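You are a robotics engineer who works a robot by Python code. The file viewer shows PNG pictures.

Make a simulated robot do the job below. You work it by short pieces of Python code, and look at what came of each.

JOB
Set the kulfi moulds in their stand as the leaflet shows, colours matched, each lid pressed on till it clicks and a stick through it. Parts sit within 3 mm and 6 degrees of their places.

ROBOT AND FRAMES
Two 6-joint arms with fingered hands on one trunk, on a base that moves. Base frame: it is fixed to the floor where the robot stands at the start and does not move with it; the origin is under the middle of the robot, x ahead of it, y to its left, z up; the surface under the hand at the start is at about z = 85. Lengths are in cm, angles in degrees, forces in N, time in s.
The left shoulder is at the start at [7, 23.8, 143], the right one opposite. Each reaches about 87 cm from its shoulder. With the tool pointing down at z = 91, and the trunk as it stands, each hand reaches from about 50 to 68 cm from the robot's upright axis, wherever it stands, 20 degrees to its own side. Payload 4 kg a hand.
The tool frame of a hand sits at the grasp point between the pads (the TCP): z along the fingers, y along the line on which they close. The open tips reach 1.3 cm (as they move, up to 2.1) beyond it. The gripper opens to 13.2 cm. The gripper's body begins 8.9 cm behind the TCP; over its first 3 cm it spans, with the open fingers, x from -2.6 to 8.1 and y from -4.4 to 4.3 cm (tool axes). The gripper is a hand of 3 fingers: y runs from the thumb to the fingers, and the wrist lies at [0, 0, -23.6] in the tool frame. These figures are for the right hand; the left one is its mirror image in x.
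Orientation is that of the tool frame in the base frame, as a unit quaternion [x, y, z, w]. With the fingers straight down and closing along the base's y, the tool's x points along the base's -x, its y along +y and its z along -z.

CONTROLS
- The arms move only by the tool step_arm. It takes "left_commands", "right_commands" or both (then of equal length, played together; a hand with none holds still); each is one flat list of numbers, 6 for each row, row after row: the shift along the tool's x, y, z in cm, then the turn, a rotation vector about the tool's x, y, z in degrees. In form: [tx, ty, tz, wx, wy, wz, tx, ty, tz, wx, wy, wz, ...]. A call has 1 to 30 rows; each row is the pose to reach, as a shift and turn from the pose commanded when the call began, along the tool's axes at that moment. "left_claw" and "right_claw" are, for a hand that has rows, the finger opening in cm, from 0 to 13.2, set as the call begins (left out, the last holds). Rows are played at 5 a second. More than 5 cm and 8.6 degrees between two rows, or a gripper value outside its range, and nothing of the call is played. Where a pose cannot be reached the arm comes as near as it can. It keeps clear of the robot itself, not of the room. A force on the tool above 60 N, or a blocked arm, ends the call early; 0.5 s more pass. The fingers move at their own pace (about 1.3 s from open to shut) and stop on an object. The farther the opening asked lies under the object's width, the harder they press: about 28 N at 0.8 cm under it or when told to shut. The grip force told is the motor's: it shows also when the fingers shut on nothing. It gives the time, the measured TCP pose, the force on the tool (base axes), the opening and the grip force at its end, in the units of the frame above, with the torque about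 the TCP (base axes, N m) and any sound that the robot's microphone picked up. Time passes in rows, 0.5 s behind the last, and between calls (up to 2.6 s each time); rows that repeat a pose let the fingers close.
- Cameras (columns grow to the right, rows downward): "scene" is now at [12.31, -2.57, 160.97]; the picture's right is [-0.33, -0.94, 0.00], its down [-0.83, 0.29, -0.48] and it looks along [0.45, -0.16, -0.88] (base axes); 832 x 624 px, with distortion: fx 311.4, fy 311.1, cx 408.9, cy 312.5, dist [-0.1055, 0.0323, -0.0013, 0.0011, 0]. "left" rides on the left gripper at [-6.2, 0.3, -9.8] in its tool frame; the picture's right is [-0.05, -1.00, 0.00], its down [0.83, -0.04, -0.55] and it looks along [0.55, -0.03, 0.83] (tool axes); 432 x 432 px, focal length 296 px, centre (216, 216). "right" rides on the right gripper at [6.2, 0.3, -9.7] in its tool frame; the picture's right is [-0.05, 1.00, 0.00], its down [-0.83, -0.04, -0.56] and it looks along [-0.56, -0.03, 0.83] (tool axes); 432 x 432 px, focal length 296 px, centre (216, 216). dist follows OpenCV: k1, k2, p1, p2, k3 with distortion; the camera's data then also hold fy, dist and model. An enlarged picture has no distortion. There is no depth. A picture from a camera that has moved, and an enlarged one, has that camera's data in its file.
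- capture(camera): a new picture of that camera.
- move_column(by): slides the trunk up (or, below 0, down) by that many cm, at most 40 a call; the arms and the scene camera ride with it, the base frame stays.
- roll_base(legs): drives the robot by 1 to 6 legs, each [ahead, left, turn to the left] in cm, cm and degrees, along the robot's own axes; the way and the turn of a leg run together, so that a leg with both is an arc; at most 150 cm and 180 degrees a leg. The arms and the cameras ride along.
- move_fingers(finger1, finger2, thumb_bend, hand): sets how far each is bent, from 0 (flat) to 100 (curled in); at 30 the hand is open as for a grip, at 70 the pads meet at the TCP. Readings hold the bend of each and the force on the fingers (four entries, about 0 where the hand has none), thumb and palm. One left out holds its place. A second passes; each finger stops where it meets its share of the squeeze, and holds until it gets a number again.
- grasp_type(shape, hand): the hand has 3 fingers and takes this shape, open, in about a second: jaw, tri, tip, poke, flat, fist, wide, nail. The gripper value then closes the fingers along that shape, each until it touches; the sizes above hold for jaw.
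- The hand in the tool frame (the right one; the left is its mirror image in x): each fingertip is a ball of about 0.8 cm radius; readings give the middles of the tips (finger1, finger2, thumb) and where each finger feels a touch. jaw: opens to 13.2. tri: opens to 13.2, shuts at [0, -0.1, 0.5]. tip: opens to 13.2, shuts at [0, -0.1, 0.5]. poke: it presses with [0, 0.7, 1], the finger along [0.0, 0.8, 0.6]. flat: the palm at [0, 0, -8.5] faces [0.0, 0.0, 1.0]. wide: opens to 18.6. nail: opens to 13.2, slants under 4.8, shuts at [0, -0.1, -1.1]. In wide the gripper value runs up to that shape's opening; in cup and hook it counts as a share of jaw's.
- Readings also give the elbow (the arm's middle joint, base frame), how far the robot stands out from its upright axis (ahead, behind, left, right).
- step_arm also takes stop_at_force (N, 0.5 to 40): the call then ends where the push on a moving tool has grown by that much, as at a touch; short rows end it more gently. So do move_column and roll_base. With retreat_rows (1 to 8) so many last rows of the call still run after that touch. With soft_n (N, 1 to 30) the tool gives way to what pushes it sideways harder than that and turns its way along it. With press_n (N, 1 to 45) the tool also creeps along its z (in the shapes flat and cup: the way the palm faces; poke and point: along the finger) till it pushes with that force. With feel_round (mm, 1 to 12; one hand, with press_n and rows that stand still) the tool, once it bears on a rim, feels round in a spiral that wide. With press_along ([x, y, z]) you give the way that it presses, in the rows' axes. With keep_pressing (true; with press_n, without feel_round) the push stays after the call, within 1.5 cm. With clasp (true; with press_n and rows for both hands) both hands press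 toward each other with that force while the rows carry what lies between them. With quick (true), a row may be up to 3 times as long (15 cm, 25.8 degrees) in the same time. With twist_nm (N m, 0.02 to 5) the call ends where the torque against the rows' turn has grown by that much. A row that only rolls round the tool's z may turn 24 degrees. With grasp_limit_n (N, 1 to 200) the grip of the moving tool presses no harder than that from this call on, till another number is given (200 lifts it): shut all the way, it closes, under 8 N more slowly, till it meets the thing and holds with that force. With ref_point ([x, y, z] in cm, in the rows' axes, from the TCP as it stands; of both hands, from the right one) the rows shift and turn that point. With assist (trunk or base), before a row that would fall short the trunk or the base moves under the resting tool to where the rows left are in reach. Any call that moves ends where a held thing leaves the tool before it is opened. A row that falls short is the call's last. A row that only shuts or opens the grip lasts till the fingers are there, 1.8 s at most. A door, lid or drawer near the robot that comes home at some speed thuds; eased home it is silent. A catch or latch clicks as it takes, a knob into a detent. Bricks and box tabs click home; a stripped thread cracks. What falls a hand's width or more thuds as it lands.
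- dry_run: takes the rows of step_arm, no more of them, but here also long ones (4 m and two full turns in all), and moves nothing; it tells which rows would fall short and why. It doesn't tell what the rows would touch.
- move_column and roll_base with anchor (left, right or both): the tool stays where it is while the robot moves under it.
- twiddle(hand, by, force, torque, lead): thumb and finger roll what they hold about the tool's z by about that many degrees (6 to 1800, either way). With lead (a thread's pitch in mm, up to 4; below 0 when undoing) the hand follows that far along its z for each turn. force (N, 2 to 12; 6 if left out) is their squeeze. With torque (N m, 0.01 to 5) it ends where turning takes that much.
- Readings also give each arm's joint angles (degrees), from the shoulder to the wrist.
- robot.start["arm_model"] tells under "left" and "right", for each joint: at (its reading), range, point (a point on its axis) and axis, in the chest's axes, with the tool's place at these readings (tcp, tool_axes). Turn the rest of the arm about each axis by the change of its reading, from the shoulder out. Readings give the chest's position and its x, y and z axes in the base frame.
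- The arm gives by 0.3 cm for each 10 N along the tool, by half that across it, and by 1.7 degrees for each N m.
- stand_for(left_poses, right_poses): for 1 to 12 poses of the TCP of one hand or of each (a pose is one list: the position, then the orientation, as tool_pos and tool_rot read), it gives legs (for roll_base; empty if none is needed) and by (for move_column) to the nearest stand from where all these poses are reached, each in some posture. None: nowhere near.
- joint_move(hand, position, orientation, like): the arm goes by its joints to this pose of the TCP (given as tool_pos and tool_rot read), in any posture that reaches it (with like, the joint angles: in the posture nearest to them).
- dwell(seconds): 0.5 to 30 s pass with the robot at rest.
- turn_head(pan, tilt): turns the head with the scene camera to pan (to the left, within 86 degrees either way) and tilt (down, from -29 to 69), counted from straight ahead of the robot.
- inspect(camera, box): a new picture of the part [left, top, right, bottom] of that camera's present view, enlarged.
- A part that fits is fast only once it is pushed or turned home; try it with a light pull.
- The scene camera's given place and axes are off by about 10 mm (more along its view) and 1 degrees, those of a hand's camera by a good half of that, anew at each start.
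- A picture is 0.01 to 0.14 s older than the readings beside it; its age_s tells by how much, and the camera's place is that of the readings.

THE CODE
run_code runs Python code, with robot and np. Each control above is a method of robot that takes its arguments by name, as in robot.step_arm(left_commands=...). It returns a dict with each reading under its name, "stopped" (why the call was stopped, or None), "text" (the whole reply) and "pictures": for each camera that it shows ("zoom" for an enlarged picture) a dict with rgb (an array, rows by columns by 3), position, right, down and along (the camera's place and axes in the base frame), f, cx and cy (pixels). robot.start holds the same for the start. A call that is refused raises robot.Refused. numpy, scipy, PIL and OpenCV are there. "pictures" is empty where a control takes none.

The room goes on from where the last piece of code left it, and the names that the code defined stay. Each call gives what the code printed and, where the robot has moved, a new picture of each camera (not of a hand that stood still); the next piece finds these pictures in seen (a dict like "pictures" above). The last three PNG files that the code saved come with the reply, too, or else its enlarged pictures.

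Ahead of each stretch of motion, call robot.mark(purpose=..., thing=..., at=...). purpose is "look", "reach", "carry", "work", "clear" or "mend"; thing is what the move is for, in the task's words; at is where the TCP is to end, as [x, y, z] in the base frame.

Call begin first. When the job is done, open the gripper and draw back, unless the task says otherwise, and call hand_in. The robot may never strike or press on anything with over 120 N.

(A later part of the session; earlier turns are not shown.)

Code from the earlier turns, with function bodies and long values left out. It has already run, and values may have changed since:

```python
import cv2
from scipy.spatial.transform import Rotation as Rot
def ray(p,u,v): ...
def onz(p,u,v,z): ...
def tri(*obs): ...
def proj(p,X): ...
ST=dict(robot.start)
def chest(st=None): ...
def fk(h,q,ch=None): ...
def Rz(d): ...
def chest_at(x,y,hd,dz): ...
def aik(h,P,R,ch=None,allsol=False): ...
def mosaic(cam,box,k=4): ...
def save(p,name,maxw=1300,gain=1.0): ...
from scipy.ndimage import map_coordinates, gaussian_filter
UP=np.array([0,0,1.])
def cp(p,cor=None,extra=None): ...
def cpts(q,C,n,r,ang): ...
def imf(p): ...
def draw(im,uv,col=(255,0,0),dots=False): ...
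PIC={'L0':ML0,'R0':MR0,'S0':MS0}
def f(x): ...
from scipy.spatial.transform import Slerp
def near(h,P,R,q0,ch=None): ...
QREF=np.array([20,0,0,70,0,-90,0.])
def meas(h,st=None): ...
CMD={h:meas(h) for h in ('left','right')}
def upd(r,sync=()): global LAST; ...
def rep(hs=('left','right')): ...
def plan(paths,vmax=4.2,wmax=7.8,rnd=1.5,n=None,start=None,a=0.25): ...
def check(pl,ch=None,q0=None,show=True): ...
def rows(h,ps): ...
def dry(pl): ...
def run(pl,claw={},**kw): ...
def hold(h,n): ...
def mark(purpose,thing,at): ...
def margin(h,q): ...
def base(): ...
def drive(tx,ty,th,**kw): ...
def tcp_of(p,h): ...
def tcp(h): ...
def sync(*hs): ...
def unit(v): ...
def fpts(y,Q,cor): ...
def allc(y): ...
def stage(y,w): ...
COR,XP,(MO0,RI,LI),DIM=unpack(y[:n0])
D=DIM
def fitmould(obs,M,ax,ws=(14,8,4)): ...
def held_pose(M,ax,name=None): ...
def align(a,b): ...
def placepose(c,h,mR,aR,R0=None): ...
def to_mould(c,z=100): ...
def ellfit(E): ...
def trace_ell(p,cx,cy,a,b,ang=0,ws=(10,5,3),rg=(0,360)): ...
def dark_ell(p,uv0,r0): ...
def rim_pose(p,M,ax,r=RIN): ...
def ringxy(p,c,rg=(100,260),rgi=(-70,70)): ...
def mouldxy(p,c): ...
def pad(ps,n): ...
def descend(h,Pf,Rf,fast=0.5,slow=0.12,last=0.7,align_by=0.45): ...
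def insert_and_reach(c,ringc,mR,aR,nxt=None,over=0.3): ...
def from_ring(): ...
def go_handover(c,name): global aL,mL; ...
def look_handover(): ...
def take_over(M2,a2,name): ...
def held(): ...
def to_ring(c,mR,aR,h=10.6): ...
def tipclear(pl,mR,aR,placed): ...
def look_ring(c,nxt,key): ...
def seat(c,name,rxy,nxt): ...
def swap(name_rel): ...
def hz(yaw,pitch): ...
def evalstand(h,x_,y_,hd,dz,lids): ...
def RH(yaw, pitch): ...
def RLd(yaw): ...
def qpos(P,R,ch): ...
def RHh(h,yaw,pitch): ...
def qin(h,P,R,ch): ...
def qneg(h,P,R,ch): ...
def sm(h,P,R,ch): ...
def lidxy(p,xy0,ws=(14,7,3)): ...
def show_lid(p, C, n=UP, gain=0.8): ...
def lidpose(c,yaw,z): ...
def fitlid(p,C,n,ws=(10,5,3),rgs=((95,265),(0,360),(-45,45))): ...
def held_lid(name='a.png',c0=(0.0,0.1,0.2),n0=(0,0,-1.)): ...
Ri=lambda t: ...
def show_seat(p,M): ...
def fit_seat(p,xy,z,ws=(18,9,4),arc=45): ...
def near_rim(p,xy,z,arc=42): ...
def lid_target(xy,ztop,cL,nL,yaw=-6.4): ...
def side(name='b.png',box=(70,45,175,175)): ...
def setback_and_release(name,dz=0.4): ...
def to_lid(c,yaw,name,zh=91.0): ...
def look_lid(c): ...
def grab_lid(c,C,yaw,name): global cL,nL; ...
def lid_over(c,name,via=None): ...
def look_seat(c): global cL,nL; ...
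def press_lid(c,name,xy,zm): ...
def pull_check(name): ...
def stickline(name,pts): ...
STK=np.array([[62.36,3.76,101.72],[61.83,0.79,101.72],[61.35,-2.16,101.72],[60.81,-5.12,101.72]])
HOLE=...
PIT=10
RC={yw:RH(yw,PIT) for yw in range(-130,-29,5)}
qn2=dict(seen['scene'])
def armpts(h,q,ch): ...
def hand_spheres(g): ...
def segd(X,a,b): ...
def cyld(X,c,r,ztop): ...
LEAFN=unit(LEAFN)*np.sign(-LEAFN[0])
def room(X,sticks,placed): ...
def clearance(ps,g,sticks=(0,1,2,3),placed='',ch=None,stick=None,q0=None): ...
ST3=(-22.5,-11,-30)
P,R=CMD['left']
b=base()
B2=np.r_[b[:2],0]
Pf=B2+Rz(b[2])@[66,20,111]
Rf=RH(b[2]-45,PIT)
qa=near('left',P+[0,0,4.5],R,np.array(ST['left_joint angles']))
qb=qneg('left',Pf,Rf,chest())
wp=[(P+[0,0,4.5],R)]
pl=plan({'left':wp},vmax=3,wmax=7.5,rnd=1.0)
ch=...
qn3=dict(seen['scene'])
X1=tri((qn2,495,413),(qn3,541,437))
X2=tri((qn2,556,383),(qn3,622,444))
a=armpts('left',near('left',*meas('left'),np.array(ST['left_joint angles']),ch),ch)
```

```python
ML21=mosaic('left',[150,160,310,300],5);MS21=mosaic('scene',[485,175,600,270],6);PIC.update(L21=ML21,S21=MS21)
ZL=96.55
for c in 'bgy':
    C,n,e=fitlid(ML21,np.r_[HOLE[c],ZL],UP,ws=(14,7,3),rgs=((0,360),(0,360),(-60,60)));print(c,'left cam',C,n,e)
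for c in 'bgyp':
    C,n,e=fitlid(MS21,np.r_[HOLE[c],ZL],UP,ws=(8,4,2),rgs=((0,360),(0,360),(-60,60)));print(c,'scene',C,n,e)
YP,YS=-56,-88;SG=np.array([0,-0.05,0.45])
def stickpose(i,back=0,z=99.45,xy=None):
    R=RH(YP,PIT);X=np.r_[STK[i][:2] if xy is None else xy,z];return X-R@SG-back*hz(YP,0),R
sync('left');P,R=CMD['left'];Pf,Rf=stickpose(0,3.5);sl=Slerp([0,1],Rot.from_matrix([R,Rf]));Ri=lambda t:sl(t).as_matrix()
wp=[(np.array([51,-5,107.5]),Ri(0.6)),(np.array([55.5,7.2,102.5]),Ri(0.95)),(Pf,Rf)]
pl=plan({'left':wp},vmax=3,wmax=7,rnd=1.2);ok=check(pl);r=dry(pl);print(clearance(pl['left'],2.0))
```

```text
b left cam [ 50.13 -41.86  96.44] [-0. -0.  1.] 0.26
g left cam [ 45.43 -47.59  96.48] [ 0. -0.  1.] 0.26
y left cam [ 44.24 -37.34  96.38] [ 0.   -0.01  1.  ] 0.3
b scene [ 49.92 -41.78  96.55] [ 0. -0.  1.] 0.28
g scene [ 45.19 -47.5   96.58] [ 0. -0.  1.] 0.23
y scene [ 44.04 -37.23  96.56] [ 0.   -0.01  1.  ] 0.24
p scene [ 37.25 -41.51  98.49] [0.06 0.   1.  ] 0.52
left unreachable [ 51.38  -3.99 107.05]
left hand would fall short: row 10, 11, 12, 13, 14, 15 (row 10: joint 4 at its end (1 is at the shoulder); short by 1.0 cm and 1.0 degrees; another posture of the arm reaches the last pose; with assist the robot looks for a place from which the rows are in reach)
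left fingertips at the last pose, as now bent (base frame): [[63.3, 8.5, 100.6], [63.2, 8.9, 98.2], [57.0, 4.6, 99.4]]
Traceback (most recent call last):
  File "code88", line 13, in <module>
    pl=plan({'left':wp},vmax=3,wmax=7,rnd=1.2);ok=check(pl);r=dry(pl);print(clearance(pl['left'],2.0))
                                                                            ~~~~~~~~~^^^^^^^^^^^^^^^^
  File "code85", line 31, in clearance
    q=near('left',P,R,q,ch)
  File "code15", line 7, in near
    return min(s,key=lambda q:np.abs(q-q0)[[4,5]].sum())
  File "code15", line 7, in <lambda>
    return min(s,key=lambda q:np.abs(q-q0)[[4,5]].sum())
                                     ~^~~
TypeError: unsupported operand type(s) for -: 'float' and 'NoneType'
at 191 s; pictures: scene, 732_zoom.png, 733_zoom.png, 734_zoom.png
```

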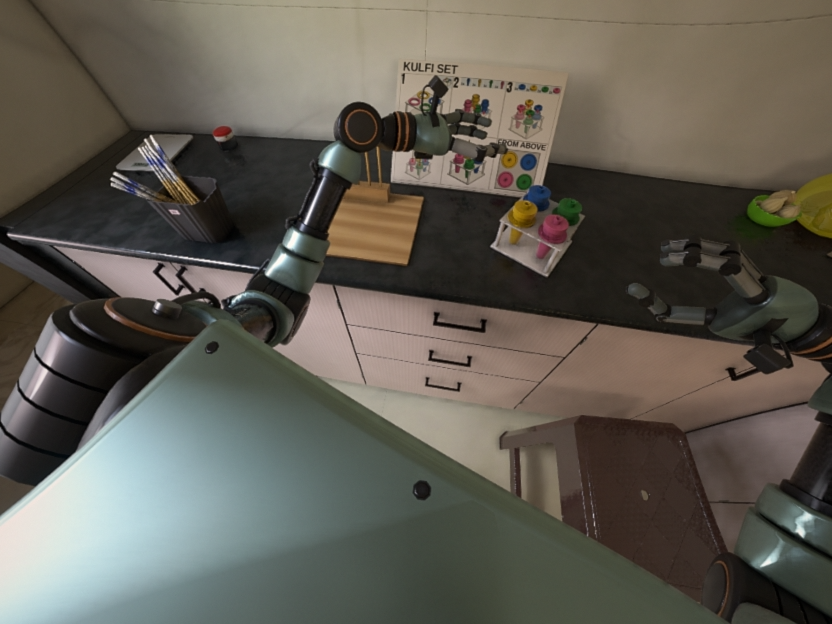

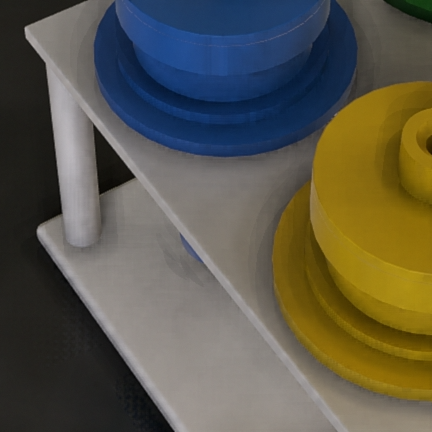

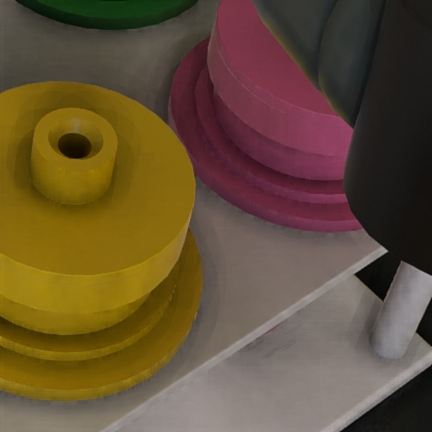

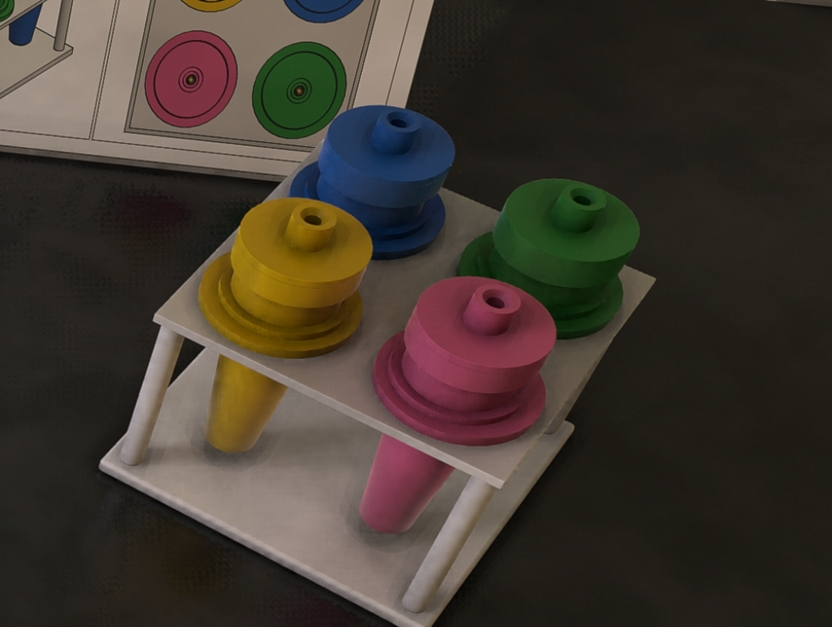

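```python
def near(h,P,R,q0,ch=None):
    s=aik(h,P,R,ch)
    if not s:return None
    q0=QREF if q0 is None else q0
    return min(s,key=lambda q:np.abs(q-q0)[[4,5]].sum())
for yp in (-56,-60,-64,-68):
    YP=yp
    print(yp,[(lambda q:None if q is None else np.round(q).astype(int).tolist())(qneg('left',*stickpose(i,bk,z),chest())) for i,bk,z in ((0,3,99.45),(0,3,106),(0,0,99.45),(3,3,99.45),(3,3,106),(3,0,106))])
```

```text
-56 [[14, 61, 0, 63, 136, -50, 9], [14, 68, 0, 69, 137, -48, 16], [21, 56, 0, 60, 125, -52, 12], [13, 55, 0, 77, 120, -40, 22], [15, 61, 0, 82, 118, -39, 33], [24, 53, 0, 79, 106, -44, 37]]
-60 [[21, 58, 0, 56, 130, -59, 7], [22, 64, 0, 62, 130, -58, 16], [27, 54, 0, 53, 123, -60, 10], [18, 54, 0, 72, 121, -47, 18], [20, 59, 0, 77, 119, -47, 28], [27, 52, 0, 74, 109, -50, 31]]
-64 [[30, 55, 0, 47, 125, -69, 5], [30, 60, 0, 54, 125, -68, 14], [35, 52, 0, 45, 119, -69, 6], [23, 52, 0, 65, 120, -56, 15], [25, 56, 0, 71, 118, -55, 24], [31, 50, 0, 68, 110, -57, 27]]
-68 [[41, 53, 0, 34, 117, -79, 1], [40, 57, 0, 44, 118, -78, 11], [44, 49, 0, 33, 113, -78, 1], [29, 50, 0, 58, 118, -64, 12], [31, 54, 0, 64, 116, -64, 21], [36, 49, 0, 62, 110, -64, 22]]
at 191 s; pictures: none, as the robot has not moved
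```

```python
_room=room
def room(X,sticks,placed):
    d=_room(X,sticks,placed)
    d['holder']=np.minimum(np.linalg.norm(np.maximum(0,np.maximum(np.array([43,33,0])-X,X-[57,60,99])),axis=1),np.linalg.norm(np.maximum(0,np.maximum(np.array([43,38,0])-X,X-[59,60,108])),axis=1));return d
YP=-59
def to_stick(i,first,sticks,placed):
    P,R=CMD['left'];Pf,Rf=stickpose(i,2.8);wp=list(first)
    R1=wp[-1][1] if wp else R;sl=Slerp([0,1],Rot.from_matrix([R1,Rf]));Ri=lambda t:sl(t).as_matrix()
    wp+=[(np.r_[56.5,Pf[1]-14,107.5],Ri(0.55)),(np.r_[Pf[0]+0.3,Pf[1]-0.5,107],Ri(0.95)),(Pf,Rf)]
    pl=plan({'left':wp},vmax=3,wmax=7,rnd=1.0);ok=check(pl);r=robot.dry_run(left_commands=rows('left',pl['left']))
    if 'would fall short' in r['text']:print(r['text']);ok=False
    return pl,ok
sync('left');pl,ok=to_stick(0,[],(0,1,2,3),'');cl=clearance(pl['left'],2.0);print(cl)
if ok and min(v[0] for v in cl.values())>1.0:
    mark('reach','stick',pl['left'][-1][0]);run(pl,{'left':2.0});rep(['left']);print(ST['left_fingertips'])
    ML22=mosaic('left',[100,100,320,432],4);MR22=mosaic('right',[100,90,230,190],6);save(ML22,'a.png');save(np.rot90(MR22['rgb']).copy(),'b.png',gain=1.3)
```

```text
left 19 rows; margin 32.9 min [ 19.  27.   0.  58.  75. -62.   8.] max [ 30.  63.   0. 102. 131. -51.  58.] step 5.2
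{'s0': (2.0, 17), 'holder': (2.5, 18), 's1': (3.2, 11), 's2': (3.4, 10), 's3': (3.6, 9)}
t 196.1 stopped: None | base [-21.86, -10.85, -30.2] chest z 119.53
  left [60.53  6.56 99.56] dP [-0.2  -0.01  0.03] dR [-0.33  0.16  0.18] F [0.3, 0.2, 0.8] T [-0.01, -0.01, 0.02] gap 1.99 grip 0.0 ff [0.0, 0.0, 0.1, 0.0, 0.0, 0.0] q [ 19.  59.   0.  58. 132. -56.   8.]
  >> left joints allow a turn about the tool's z of: [180.0, -160.0]
[[-1.17, 1.78, 0.54], [1.08, 1.81, 0.58], [-0.01, -1.84, 0.41]]
at 196 s; pictures: scene, left, a.png, b.png
```

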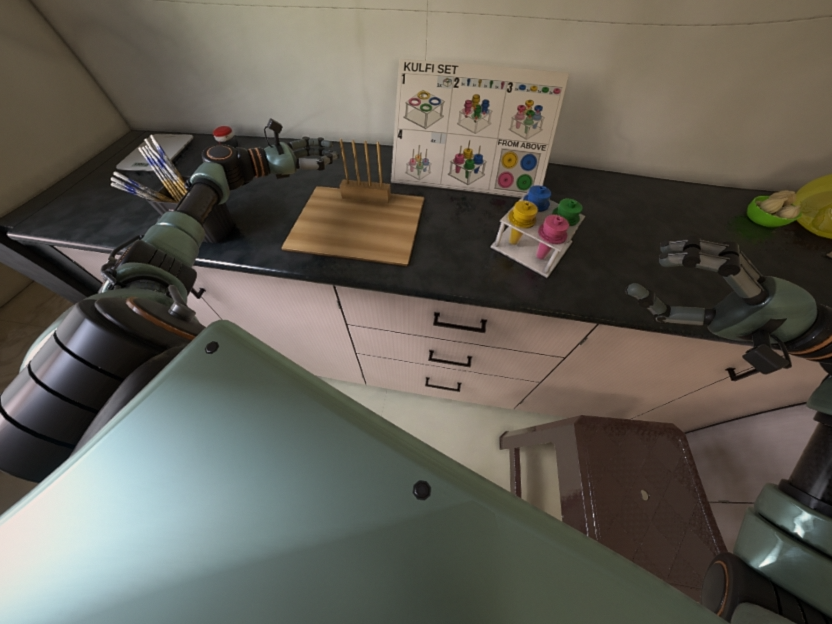

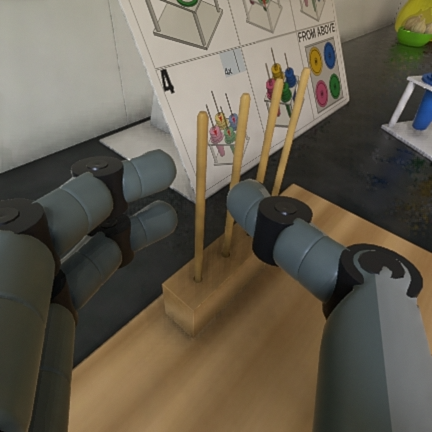

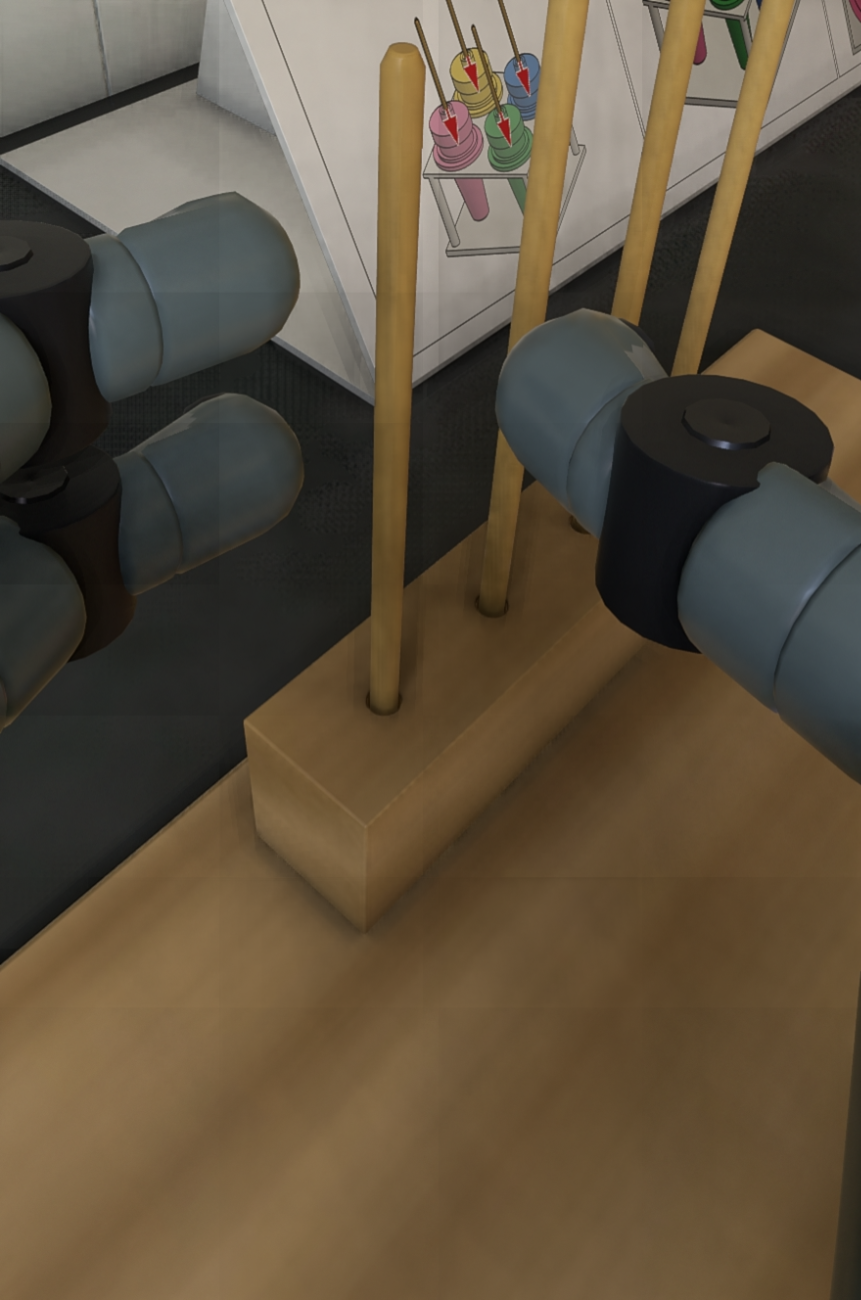

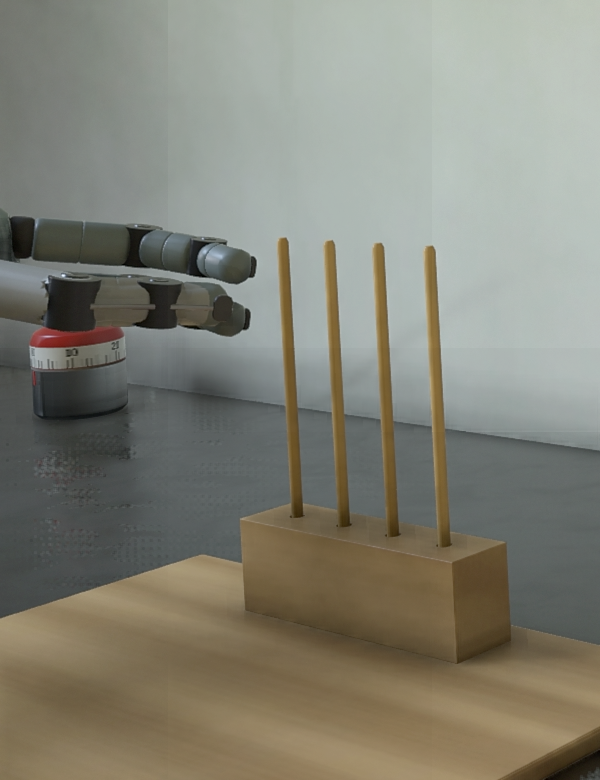

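```python
sc=1300/ML22['rgb'].shape[0];q=cp(ML22);P,R=tcp_of(ML22,'left')
foot=onz(q,383/sc,703/sc,89.86);print('foot',foot,XP['h1'],onz(q,492/sc,606/sc,89.86),XP['h2'])
o,d=ray(q,401/sc,47/sc);t=((foot-o)[:2]@hz(YP,0)[:2])/(d[:2]@hz(YP,0)[:2]);top=o+t*d;print('top',top)
print(proj(q,STK[0])*sc,proj(q,np.r_[STK[0][:2],89.86])*sc)
def stick_edges(p,A,Bp,n=24,w=22,lo=0.03,hi=0.97):
    """centre points and widths of a stick between 3D points A and Bp"""
    q=cp(p);F=imf(p);Y=F[...,0]-F[...,2]+0.5*F.mean(2);out=[]
    for s in np.linspace(lo,hi,n):
        X=A+(Bp-A)*s;uv=proj(q,X)[0];tn=unit(proj(q,X+0.01*(Bp-A))[0]-uv);nm=np.array([tn[1],-tn[0]]);hw=0.25*q['f']/((X-q['position'])@q['along'])
        t=np.arange(-w-hw-4,w+hw+4,0.25);Pp=uv+t[:,None,None]*nm+np.arange(-3,4)[None,:,None]*tn
        pr=np.stack([map_coordinates(F[...,c],[Pp[...,1],Pp[...,0]],order=1,mode='nearest').mean(1) for c in range(3)],-1)
        g=np.r_[np.zeros(3),np.linalg.norm(pr[6:]-pr[:-6],axis=1),np.zeros(3)];best=(0,)
        for k_ in range(int(8*hw*0.88),int(8*hw*1.12)+1):
            sc_=np.sqrt(g[:-k_]*g[k_:]);j=sc_.argmax()
            if sc_[j]>best[0]:best=(sc_[j],(t[j]+t[j+k_])/2,k_/4)
        out.append((*(uv+best[1]*nm),best[2],best[2]/(2*hw),best[0],s,best[1]))
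    return np.array(out)
E=stick_edges(ML22,top,foot);print(E[::2])
```

```text
foot [62.34  4.04 89.86] [62.4   3.83 89.86] [61.83  1.06 89.86] [61.88  0.89 89.86]
top [ 62.33   4.03 101.86]
[[412.51  50.53]] [[390.59 691.49]]
[[410.59  81.09  46.75   0.98   0.23   0.03   1.86]
 [408.01 164.76  44.25   0.98   0.25   0.11   1.58]
 [405.79 240.24  42.25   0.99   0.24   0.19   1.43]
 [403.91 308.7   40.25   0.98   0.2    0.28   1.43]
 [401.99 371.05  38.5    0.99   0.18   0.36   1.22]
 [400.01 428.08  37.5    1.     0.16   0.44   0.8 ]
 [398.83 480.46  36.     1.     0.16   0.52   1.06]
 [397.46 528.72  34.5    1.     0.19   0.6    1.02]
 [396.02 573.33  33.25   1.     0.18   0.68   0.79]
 [394.49 614.68  31.75   0.99   0.09   0.77   0.4 ]
 [393.74 653.15  30.25   0.98   0.05   0.85   0.71]
 [392.53 688.99  29.25   0.98   0.08   0.93   0.48]]
at 196 s; pictures: none, as the robot has not moved
```

```python
def stick_in_hand(A0,B0,name=None,lo=0.3,hi=0.8,p=None):
    """fit the stick's line in the tool frame from centre line and width (left camera)"""
    p=p or mosaic('left',[165,120,240,400],5);q=cp(p);P,R=tcp_of(p,'left');A,Bp=P+R@A0,P+R@B0
    E=stick_edges(p,A,Bp,n=40,w=30,lo=lo,hi=hi);return p,E
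def grab_stick(i,xy,ztop):
    sync('left');tg=stickpose(i,0,ztop-2.25,xy);pl=plan({'left':[stickpose(i,1.6,ztop-2.25,xy),tg]},vmax=1.0,wmax=3,rnd=0.6)
    mark('reach','stick',tg[0]);run(pl,stop_at_force=3);rep(['left'])
    if ST['stopped']:return False
    return True
if grab_stick(0,foot[:2],101.85):
    p=mosaic('left',[130,110,290,340],4);q=cp(p);P,R=tcp_of(p,'left');im=p['rgb'].copy()
    draw(im,proj(q,np.array([np.r_[foot[:2],z] for z in (89.86,101.85)])),(255,0,0));draw(im,proj(q,cpts(q,foot,UP,0.36,np.arange(0,361,10))),(255,0,0));save(im,'a.png')
    print(R.T@(np.r_[foot[:2],99.6]-P))
    pr=mosaic('right',[130,100,215,170],6);save(cv2.resize(np.rot90(pr['rgb']).copy(),None,fx=2,fy=2,interpolation=cv2.INTER_CUBIC),'b.png',gain=1.3)
```

```text
t 197.6 stopped: None | base [-21.86, -10.85, -30.2] chest z 119.53
  left [62.04  4.38 99.82] dP [-0.11 -0.06  0.14] dR [ 0.26 -0.26  0.01] F [-0.1, 0.2, 0.4] T [-0.01, 0.04, -0.03] gap 1.99 grip 0.1 ff [0.1, 0.0, 0.0, 0.1, 0.0, 0.0] q [ 25.  55.   0.  56. 124. -58.  10.]
  >> left joints allow a turn about the tool's z of: [180.0, -160.0]
[ 0.18 -0.04  0.52]
at 198 s; pictures: scene, left, a.png, b.png
```

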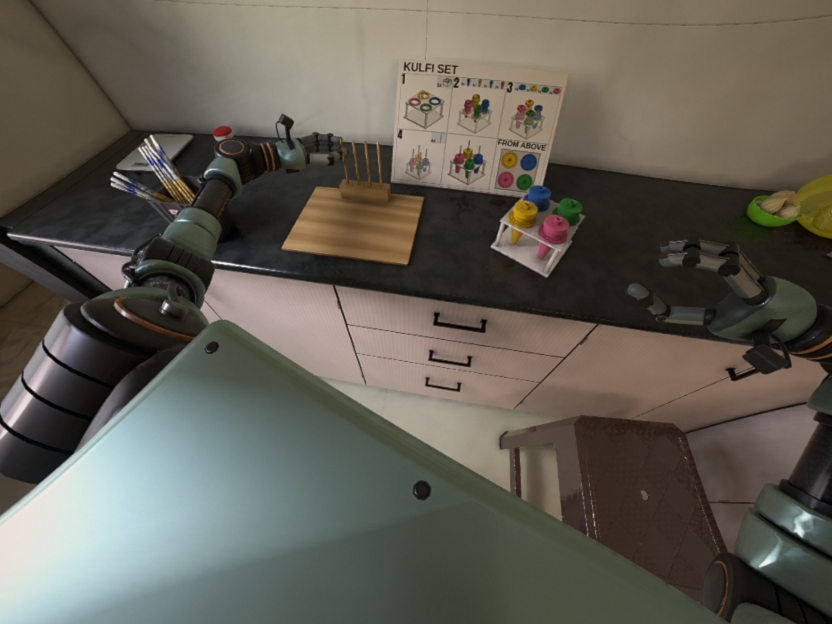

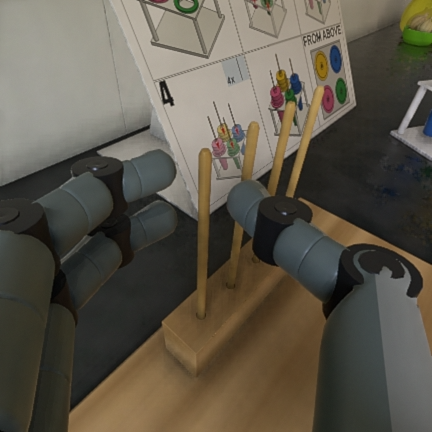

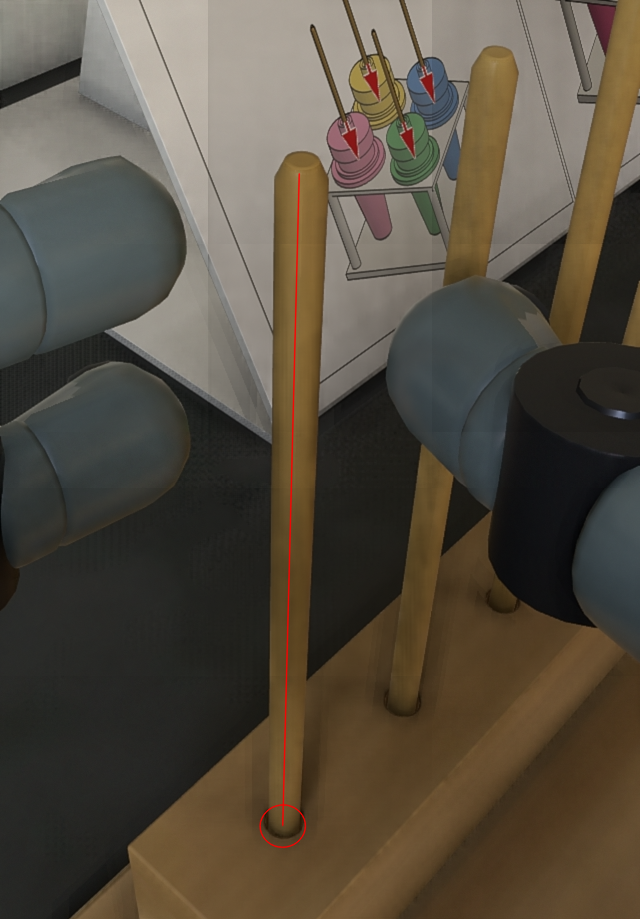

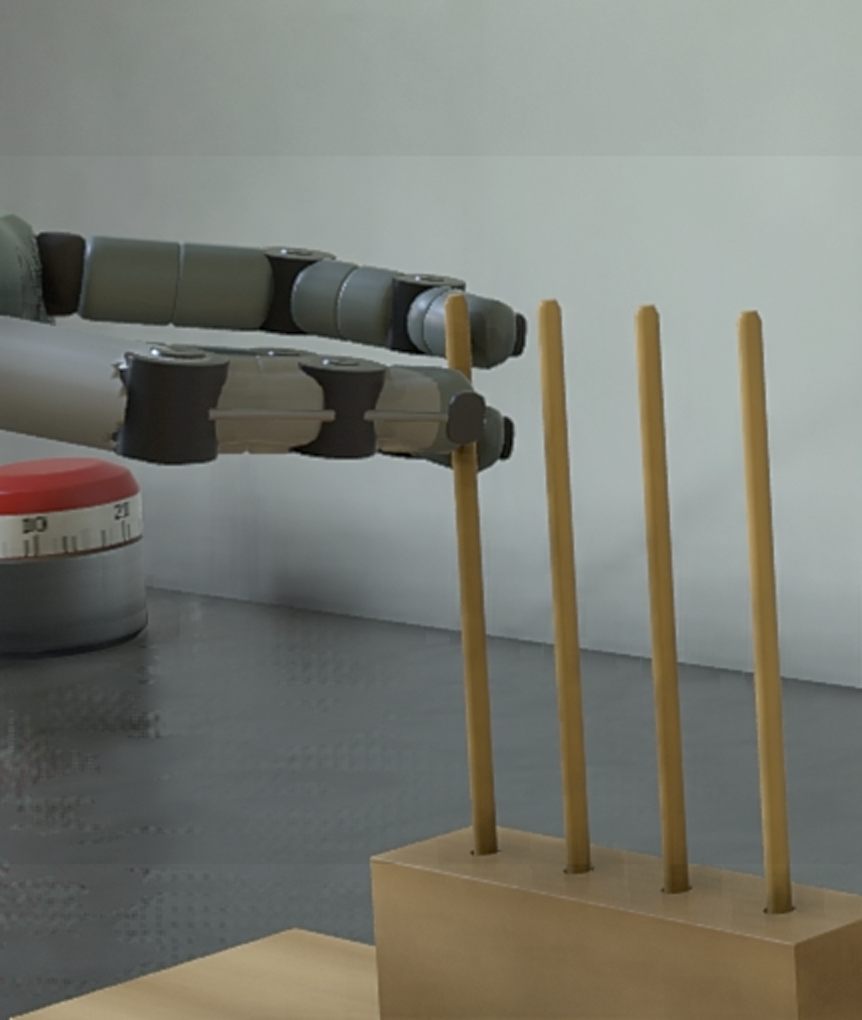

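```python
import inspect as _ins
print(ST.keys())
r=robot.capture(camera='left')
p=r['pictures']['left']
from PIL import Image
Image.fromarray(p['rgb']).resize((864,864)).save('l0.png')
r2=robot.capture(camera='scene')
Image.fromarray(r2['pictures']['scene']['rgb']).save('s0.png')
print(r['text'][:1500])
```

```text
dict_keys(['stopped', 'text', 't', 'left_tool_pos', 'left_tool_rot', 'left_ft_force', 'left_ft_torque', 'left_finger_gap', 'left_grasp_force', 'left_shape', 'left_bend', 'left_finger forces', 'left_fingertips', 'left_joint angles', 'left_elbow', 'right_tool_pos', 'right_tool_rot', 'right_ft_force', 'right_ft_torque', 'right_finger_gap', 'right_grasp_force', 'right_shape', 'right_bend', 'right_finger forces', 'right_fingertips', 'right_joint angles', 'right_elbow', 'trunk travel left (down, up)', 'robot x, y, heading', 'stands out', 'chest position', 'chest axes', 'head pan, tilt', 'pictures', 'arm_model', "left joints allow a turn about the tool's z of", 'left_mean force', 'left_touch', 'right_mean force', "right joints allow a turn about the tool's z of", 'right_touch', 'stopped in row 22 (right hand)', 'stopped in row 24 (right hand)', 'stopped in row 23 (right hand)', 'stopped in row 8 (left hand)', 'heard', 'stopped in row 16 (left hand)', 'stopped in row 7 (left hand)', 'stopped in row 12 (left hand)', 'stopped in row 18 (left hand)', 'stopped in row 13 (left hand)', 'stopped in row 17 (left hand)'])
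taken
at 198 s; pictures: l0.png, s0.png
```

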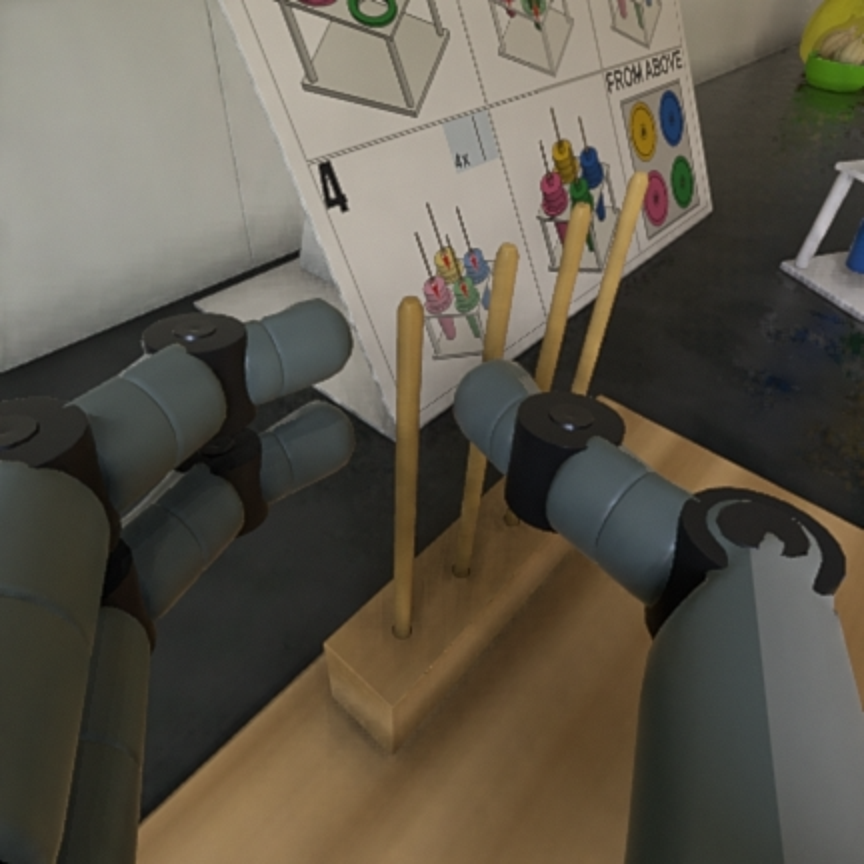

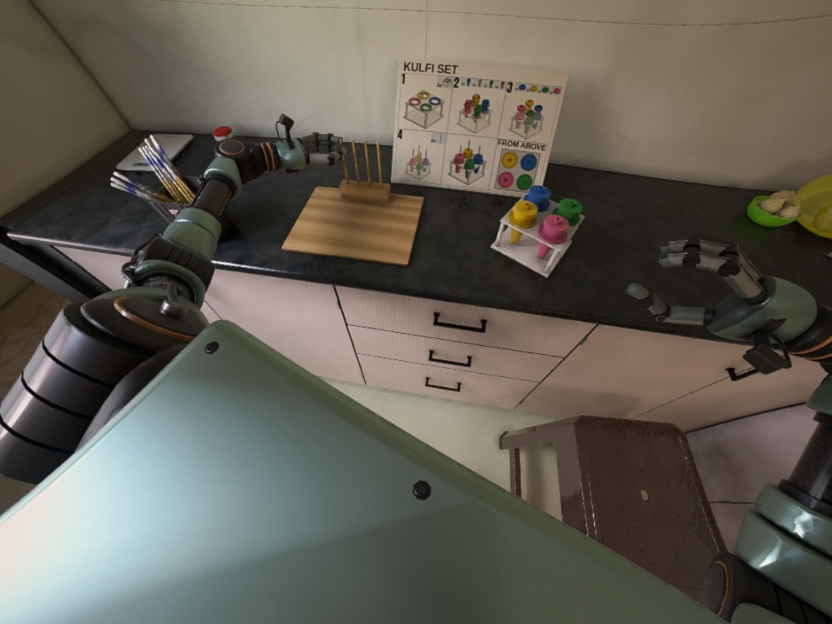

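```python
print(D); print(STK,HOLE)
rep()
```

```text
{'zt': np.float64(95.62752761618559), 'rt': np.float64(0.9033453335097723), 'zc': np.float64(88.1954758412705), 'rc': np.float64(2.4975582194537775), 'zb': np.float64(85.87440199953015), 'rm': np.float64(2.074303832347527), 'zr': np.float64(93.63121601700466), 'ro': np.float64(3.157152805774812), 'ri': np.float64(1.9838560290039342), 'zl': np.float64(86.21513055221381), 'rl': np.float64(2.4517669971910014), 'zk': np.float64(87.2056576166702), 'rk': np.float64(0.8014370662138329), 'zs': np.float64(85.0325195605155)}
[[ 62.36   3.76 101.72]
 [ 61.83   0.79 101.72]
 [ 61.35  -2.16 101.72]
 [ 60.81  -5.12 101.72]] {'y': array([ 44.15, -37.35]), 'b': array([ 50.03, -41.95]), 'g': array([ 45.45, -47.68]), 'p': array([ 39.62, -43.08])}
t 197.6 stopped: None | base [-21.86, -10.85, -30.2] chest z 119.53
  left [62.04  4.38 99.82] dP [-0.11 -0.06  0.14] dR [ 0.26 -0.26  0.01] F [-0.1, 0.2, 0.4] T [-0.01, 0.04, -0.03] gap 1.99 grip 0.1 ff [0.1, 0.0, 0.0, 0.1, 0.0, 0.0] q [ 25.  55.   0.  56. 124. -58.  10.]
  right [ 14.33 -43.56 110.16] dP [ 0.17 -0.06 -0.13] dR [0. 0. 0.] F [0.3, 0.3, 0.1] T [0.0, 0.0, 0.01] gap 5.19 grip 0.0 ff [0.0, 0.0, 0.1, 0.0, 0.0, 0.1] q [ 22.  23.   0. 107. 112. -84. -52.]
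  >> left joints allow a turn about the tool's z of: [180.0, -160.0]
at 198 s; pictures: none, as the robot has not moved
```

```python
print('CMD',CMD['left'][0],'tcp',tcp('left')[0])
sync('left')
mark('reach','stick',CMD['left'][0])
run(hold('left',1),{'left':0},grasp_limit_n=6);rep(['left'])
print(ST['left_fingertips'],ST['left_touch'],ST['left_bend'])
```

```text
CMD [62.15  4.44 99.68] tcp [62.12  4.46 99.87]
t 199.1 stopped: None | base [-21.86, -10.85, -30.2] chest z 119.53
  left [62.03  4.43 99.79] dP [-0.09 -0.03 -0.08] dR [0.09 0.07 0.02] F [-0.2, 0.4, 1.0] T [0.01, 0.0, 0.0] gap 0.16 grip 6.3 ff [2.7, 2.4, 0.0, 0.1, 5.0, 0.1] q [ 25.  55.   0.  56. 124. -58.  10.]
  >> left joints allow a turn about the tool's z of: [180.0, -160.0]
[[-1.24, 0.83, 0.51], [1.21, 0.74, 0.48], [-0.02, -0.88, 0.36]] [[-1.15, 0.18, 0.44], [1.12, 0.13, 0.79], [0.02, -0.3, 0.61]] [70.0, 71.0, 69.0]
at 199 s; pictures: scene, left
```

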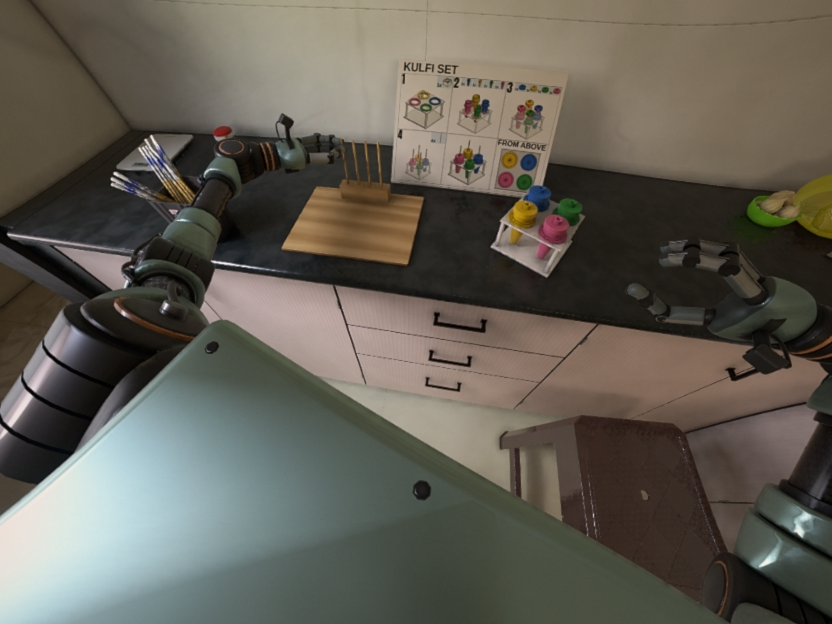

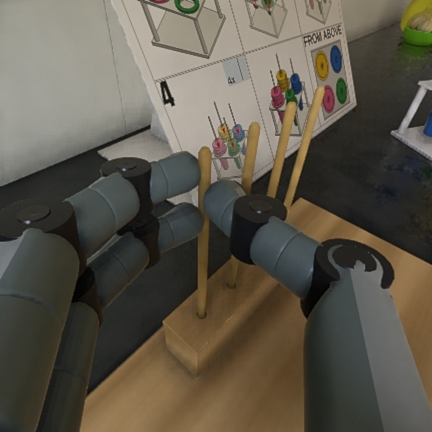

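```python
P,R=CMD['left'];GR=(P.copy(),R.copy())
pl=plan({'left':[(P+np.array([0,0,6.0]),R)]},vmax=1.0,wmax=3,rnd=0.3);print(check(pl),len(pl['left']))
mark('carry','stick',[45.4,-47.0,100.0])
run(pl,stop_at_force=6);rep(['left'])
print(ST['left_fingertips'],ST['left_touch'],ST['left_bend'])
pL=mosaic('left',[150,120,260,370],4);save(pL,'l1.png',gain=1.2)
pS=mosaic('scene',[320,100,400,200],6);save(pS,'s1.png',gain=1.2)
pR=mosaic('right',[110,80,240,190],4);save(np.ascontiguousarray(np.rot90(pR['rgb'])),'r1.png',gain=1.2)
```

```text
left 8 rows; margin 40.5 min [ 25.  55.   0.  56. 122. -58.  11.] max [ 27.  59.   0.  62. 124. -57.  19.] step 1.3
True 8
t 202.1 stopped: None | base [-21.86, -10.85, -30.2] chest z 119.53
  left [ 61.91   4.43 105.81] dP [-0.21 -0.03 -0.06] dR [0.02 0.1  0.1 ] F [-0.8, 0.1, -0.4] T [-0.02, -0.02, -0.01] gap 0.0 grip 5.9 ff [0.0, 0.0, 0.1, 0.0, 0.0, 0.1] q [ 27.  59.   0.  62. 122. -57.  19.]
  >> left joints allow a turn about the tool's z of: [190.0, -150.0] | heard: thud
[[-1.17, 0.35, 0.44], [1.21, 0.42, 0.38], [0.03, -0.5, 0.32]] [[-1.15, 0.18, 0.44], [1.12, 0.13, 0.79], [0.02, -0.3, 0.61]] [72.0, 72.0, 71.0]
at 202 s; pictures: scene, left, l1.png, s1.png, r1.png
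```

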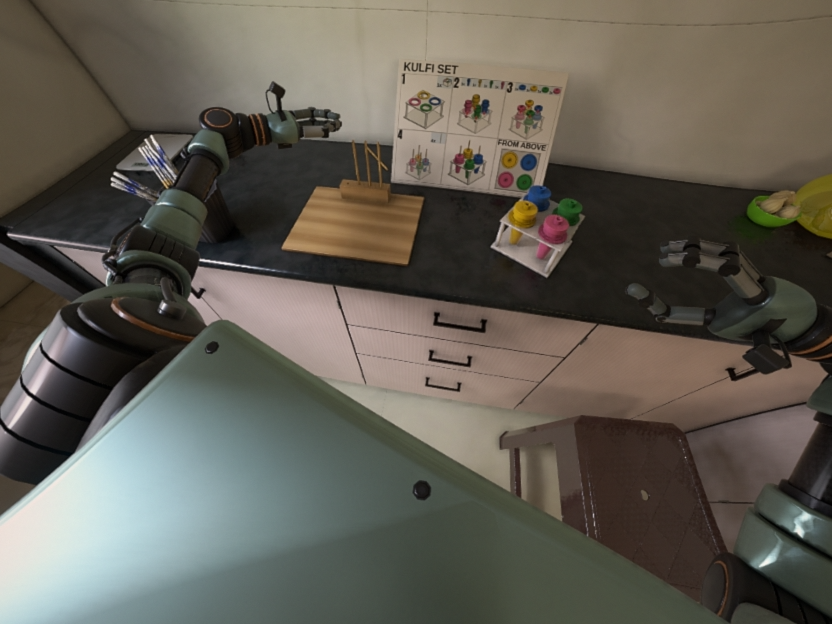

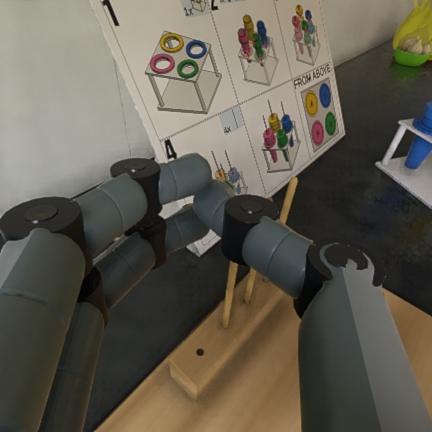

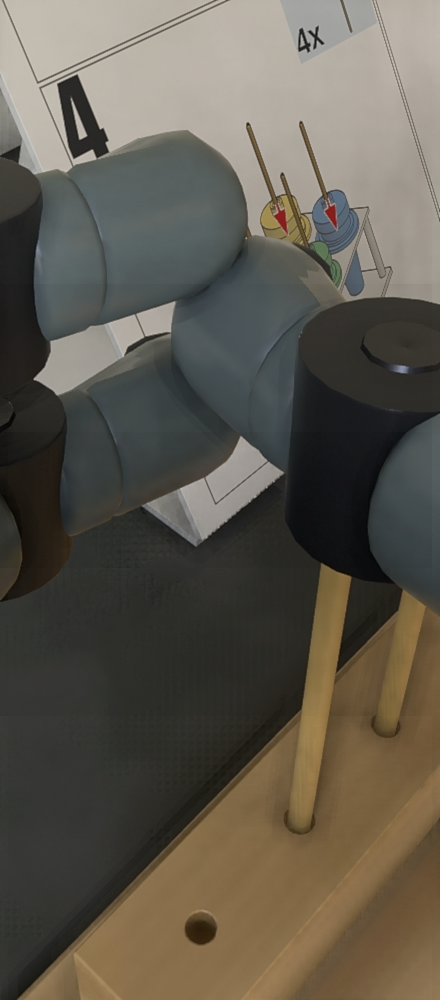

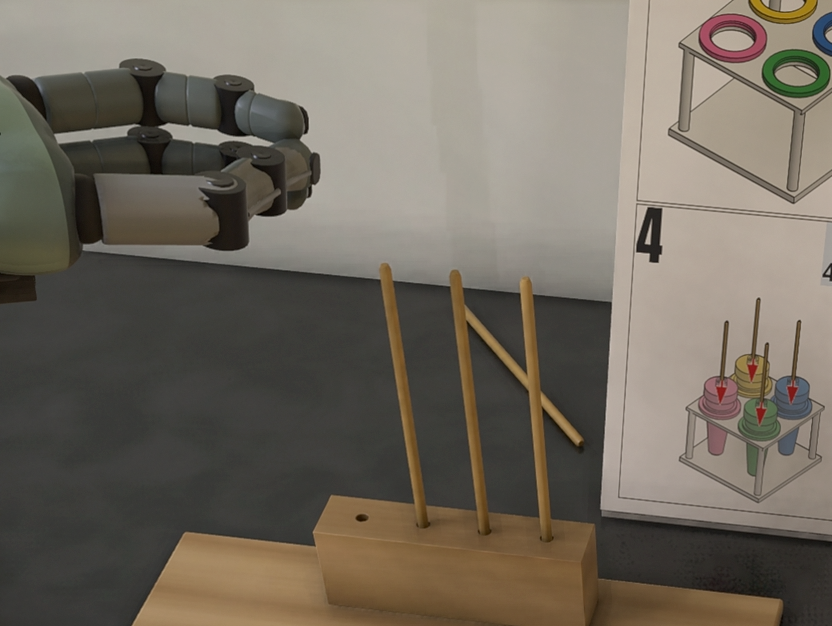

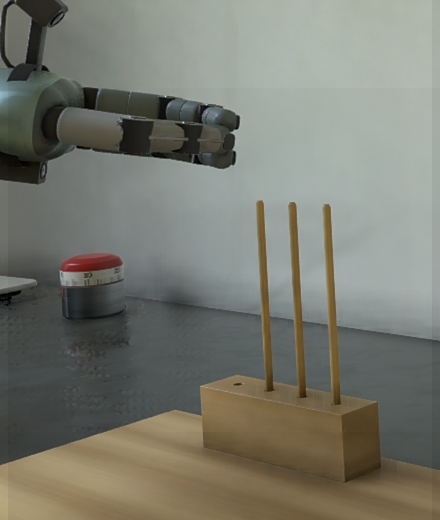

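```python
pS=mosaic('scene',[300,90,440,230],6);s=save(pS,'s1.png',gain=1.3);print(s,pS['rgb'].shape)
pL=mosaic('left',[0,0,432,432],2);s=save(pL,'l1.png',gain=1.3);print(s,pL['rgb'].shape)
pR=mosaic('right',[90,60,260,230],4);save(np.ascontiguousarray(np.rot90(pR['rgb'])),'r1.png',gain=1.3);print(pR['rgb'].shape)
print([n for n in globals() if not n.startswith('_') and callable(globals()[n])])
```

```text
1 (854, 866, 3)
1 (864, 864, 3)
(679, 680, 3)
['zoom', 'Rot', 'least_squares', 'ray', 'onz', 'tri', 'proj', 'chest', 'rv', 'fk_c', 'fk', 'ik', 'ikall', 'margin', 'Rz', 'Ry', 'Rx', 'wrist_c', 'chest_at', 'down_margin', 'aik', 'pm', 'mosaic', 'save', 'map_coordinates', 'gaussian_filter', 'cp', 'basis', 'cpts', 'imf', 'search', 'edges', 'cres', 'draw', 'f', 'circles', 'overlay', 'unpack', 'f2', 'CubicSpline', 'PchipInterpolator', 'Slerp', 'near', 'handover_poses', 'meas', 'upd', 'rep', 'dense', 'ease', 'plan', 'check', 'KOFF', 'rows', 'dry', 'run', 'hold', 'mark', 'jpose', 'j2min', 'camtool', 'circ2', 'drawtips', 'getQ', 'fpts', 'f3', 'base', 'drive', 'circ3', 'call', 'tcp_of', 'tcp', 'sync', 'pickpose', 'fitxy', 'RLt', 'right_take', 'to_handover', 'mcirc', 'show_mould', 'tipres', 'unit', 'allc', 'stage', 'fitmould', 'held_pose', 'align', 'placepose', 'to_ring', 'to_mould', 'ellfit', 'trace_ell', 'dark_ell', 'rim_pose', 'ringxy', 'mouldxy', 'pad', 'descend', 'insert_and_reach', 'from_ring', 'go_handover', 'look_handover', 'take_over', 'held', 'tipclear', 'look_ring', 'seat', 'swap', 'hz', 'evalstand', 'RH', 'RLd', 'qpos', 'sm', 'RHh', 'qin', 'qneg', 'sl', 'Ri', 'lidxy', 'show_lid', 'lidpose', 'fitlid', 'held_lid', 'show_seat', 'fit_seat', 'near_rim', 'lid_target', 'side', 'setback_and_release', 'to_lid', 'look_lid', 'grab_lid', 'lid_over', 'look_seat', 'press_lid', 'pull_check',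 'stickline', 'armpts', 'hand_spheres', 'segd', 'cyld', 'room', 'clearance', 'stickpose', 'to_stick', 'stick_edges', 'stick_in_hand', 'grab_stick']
at 202 s; pictures: s1.png, l1.png, r1.png
```

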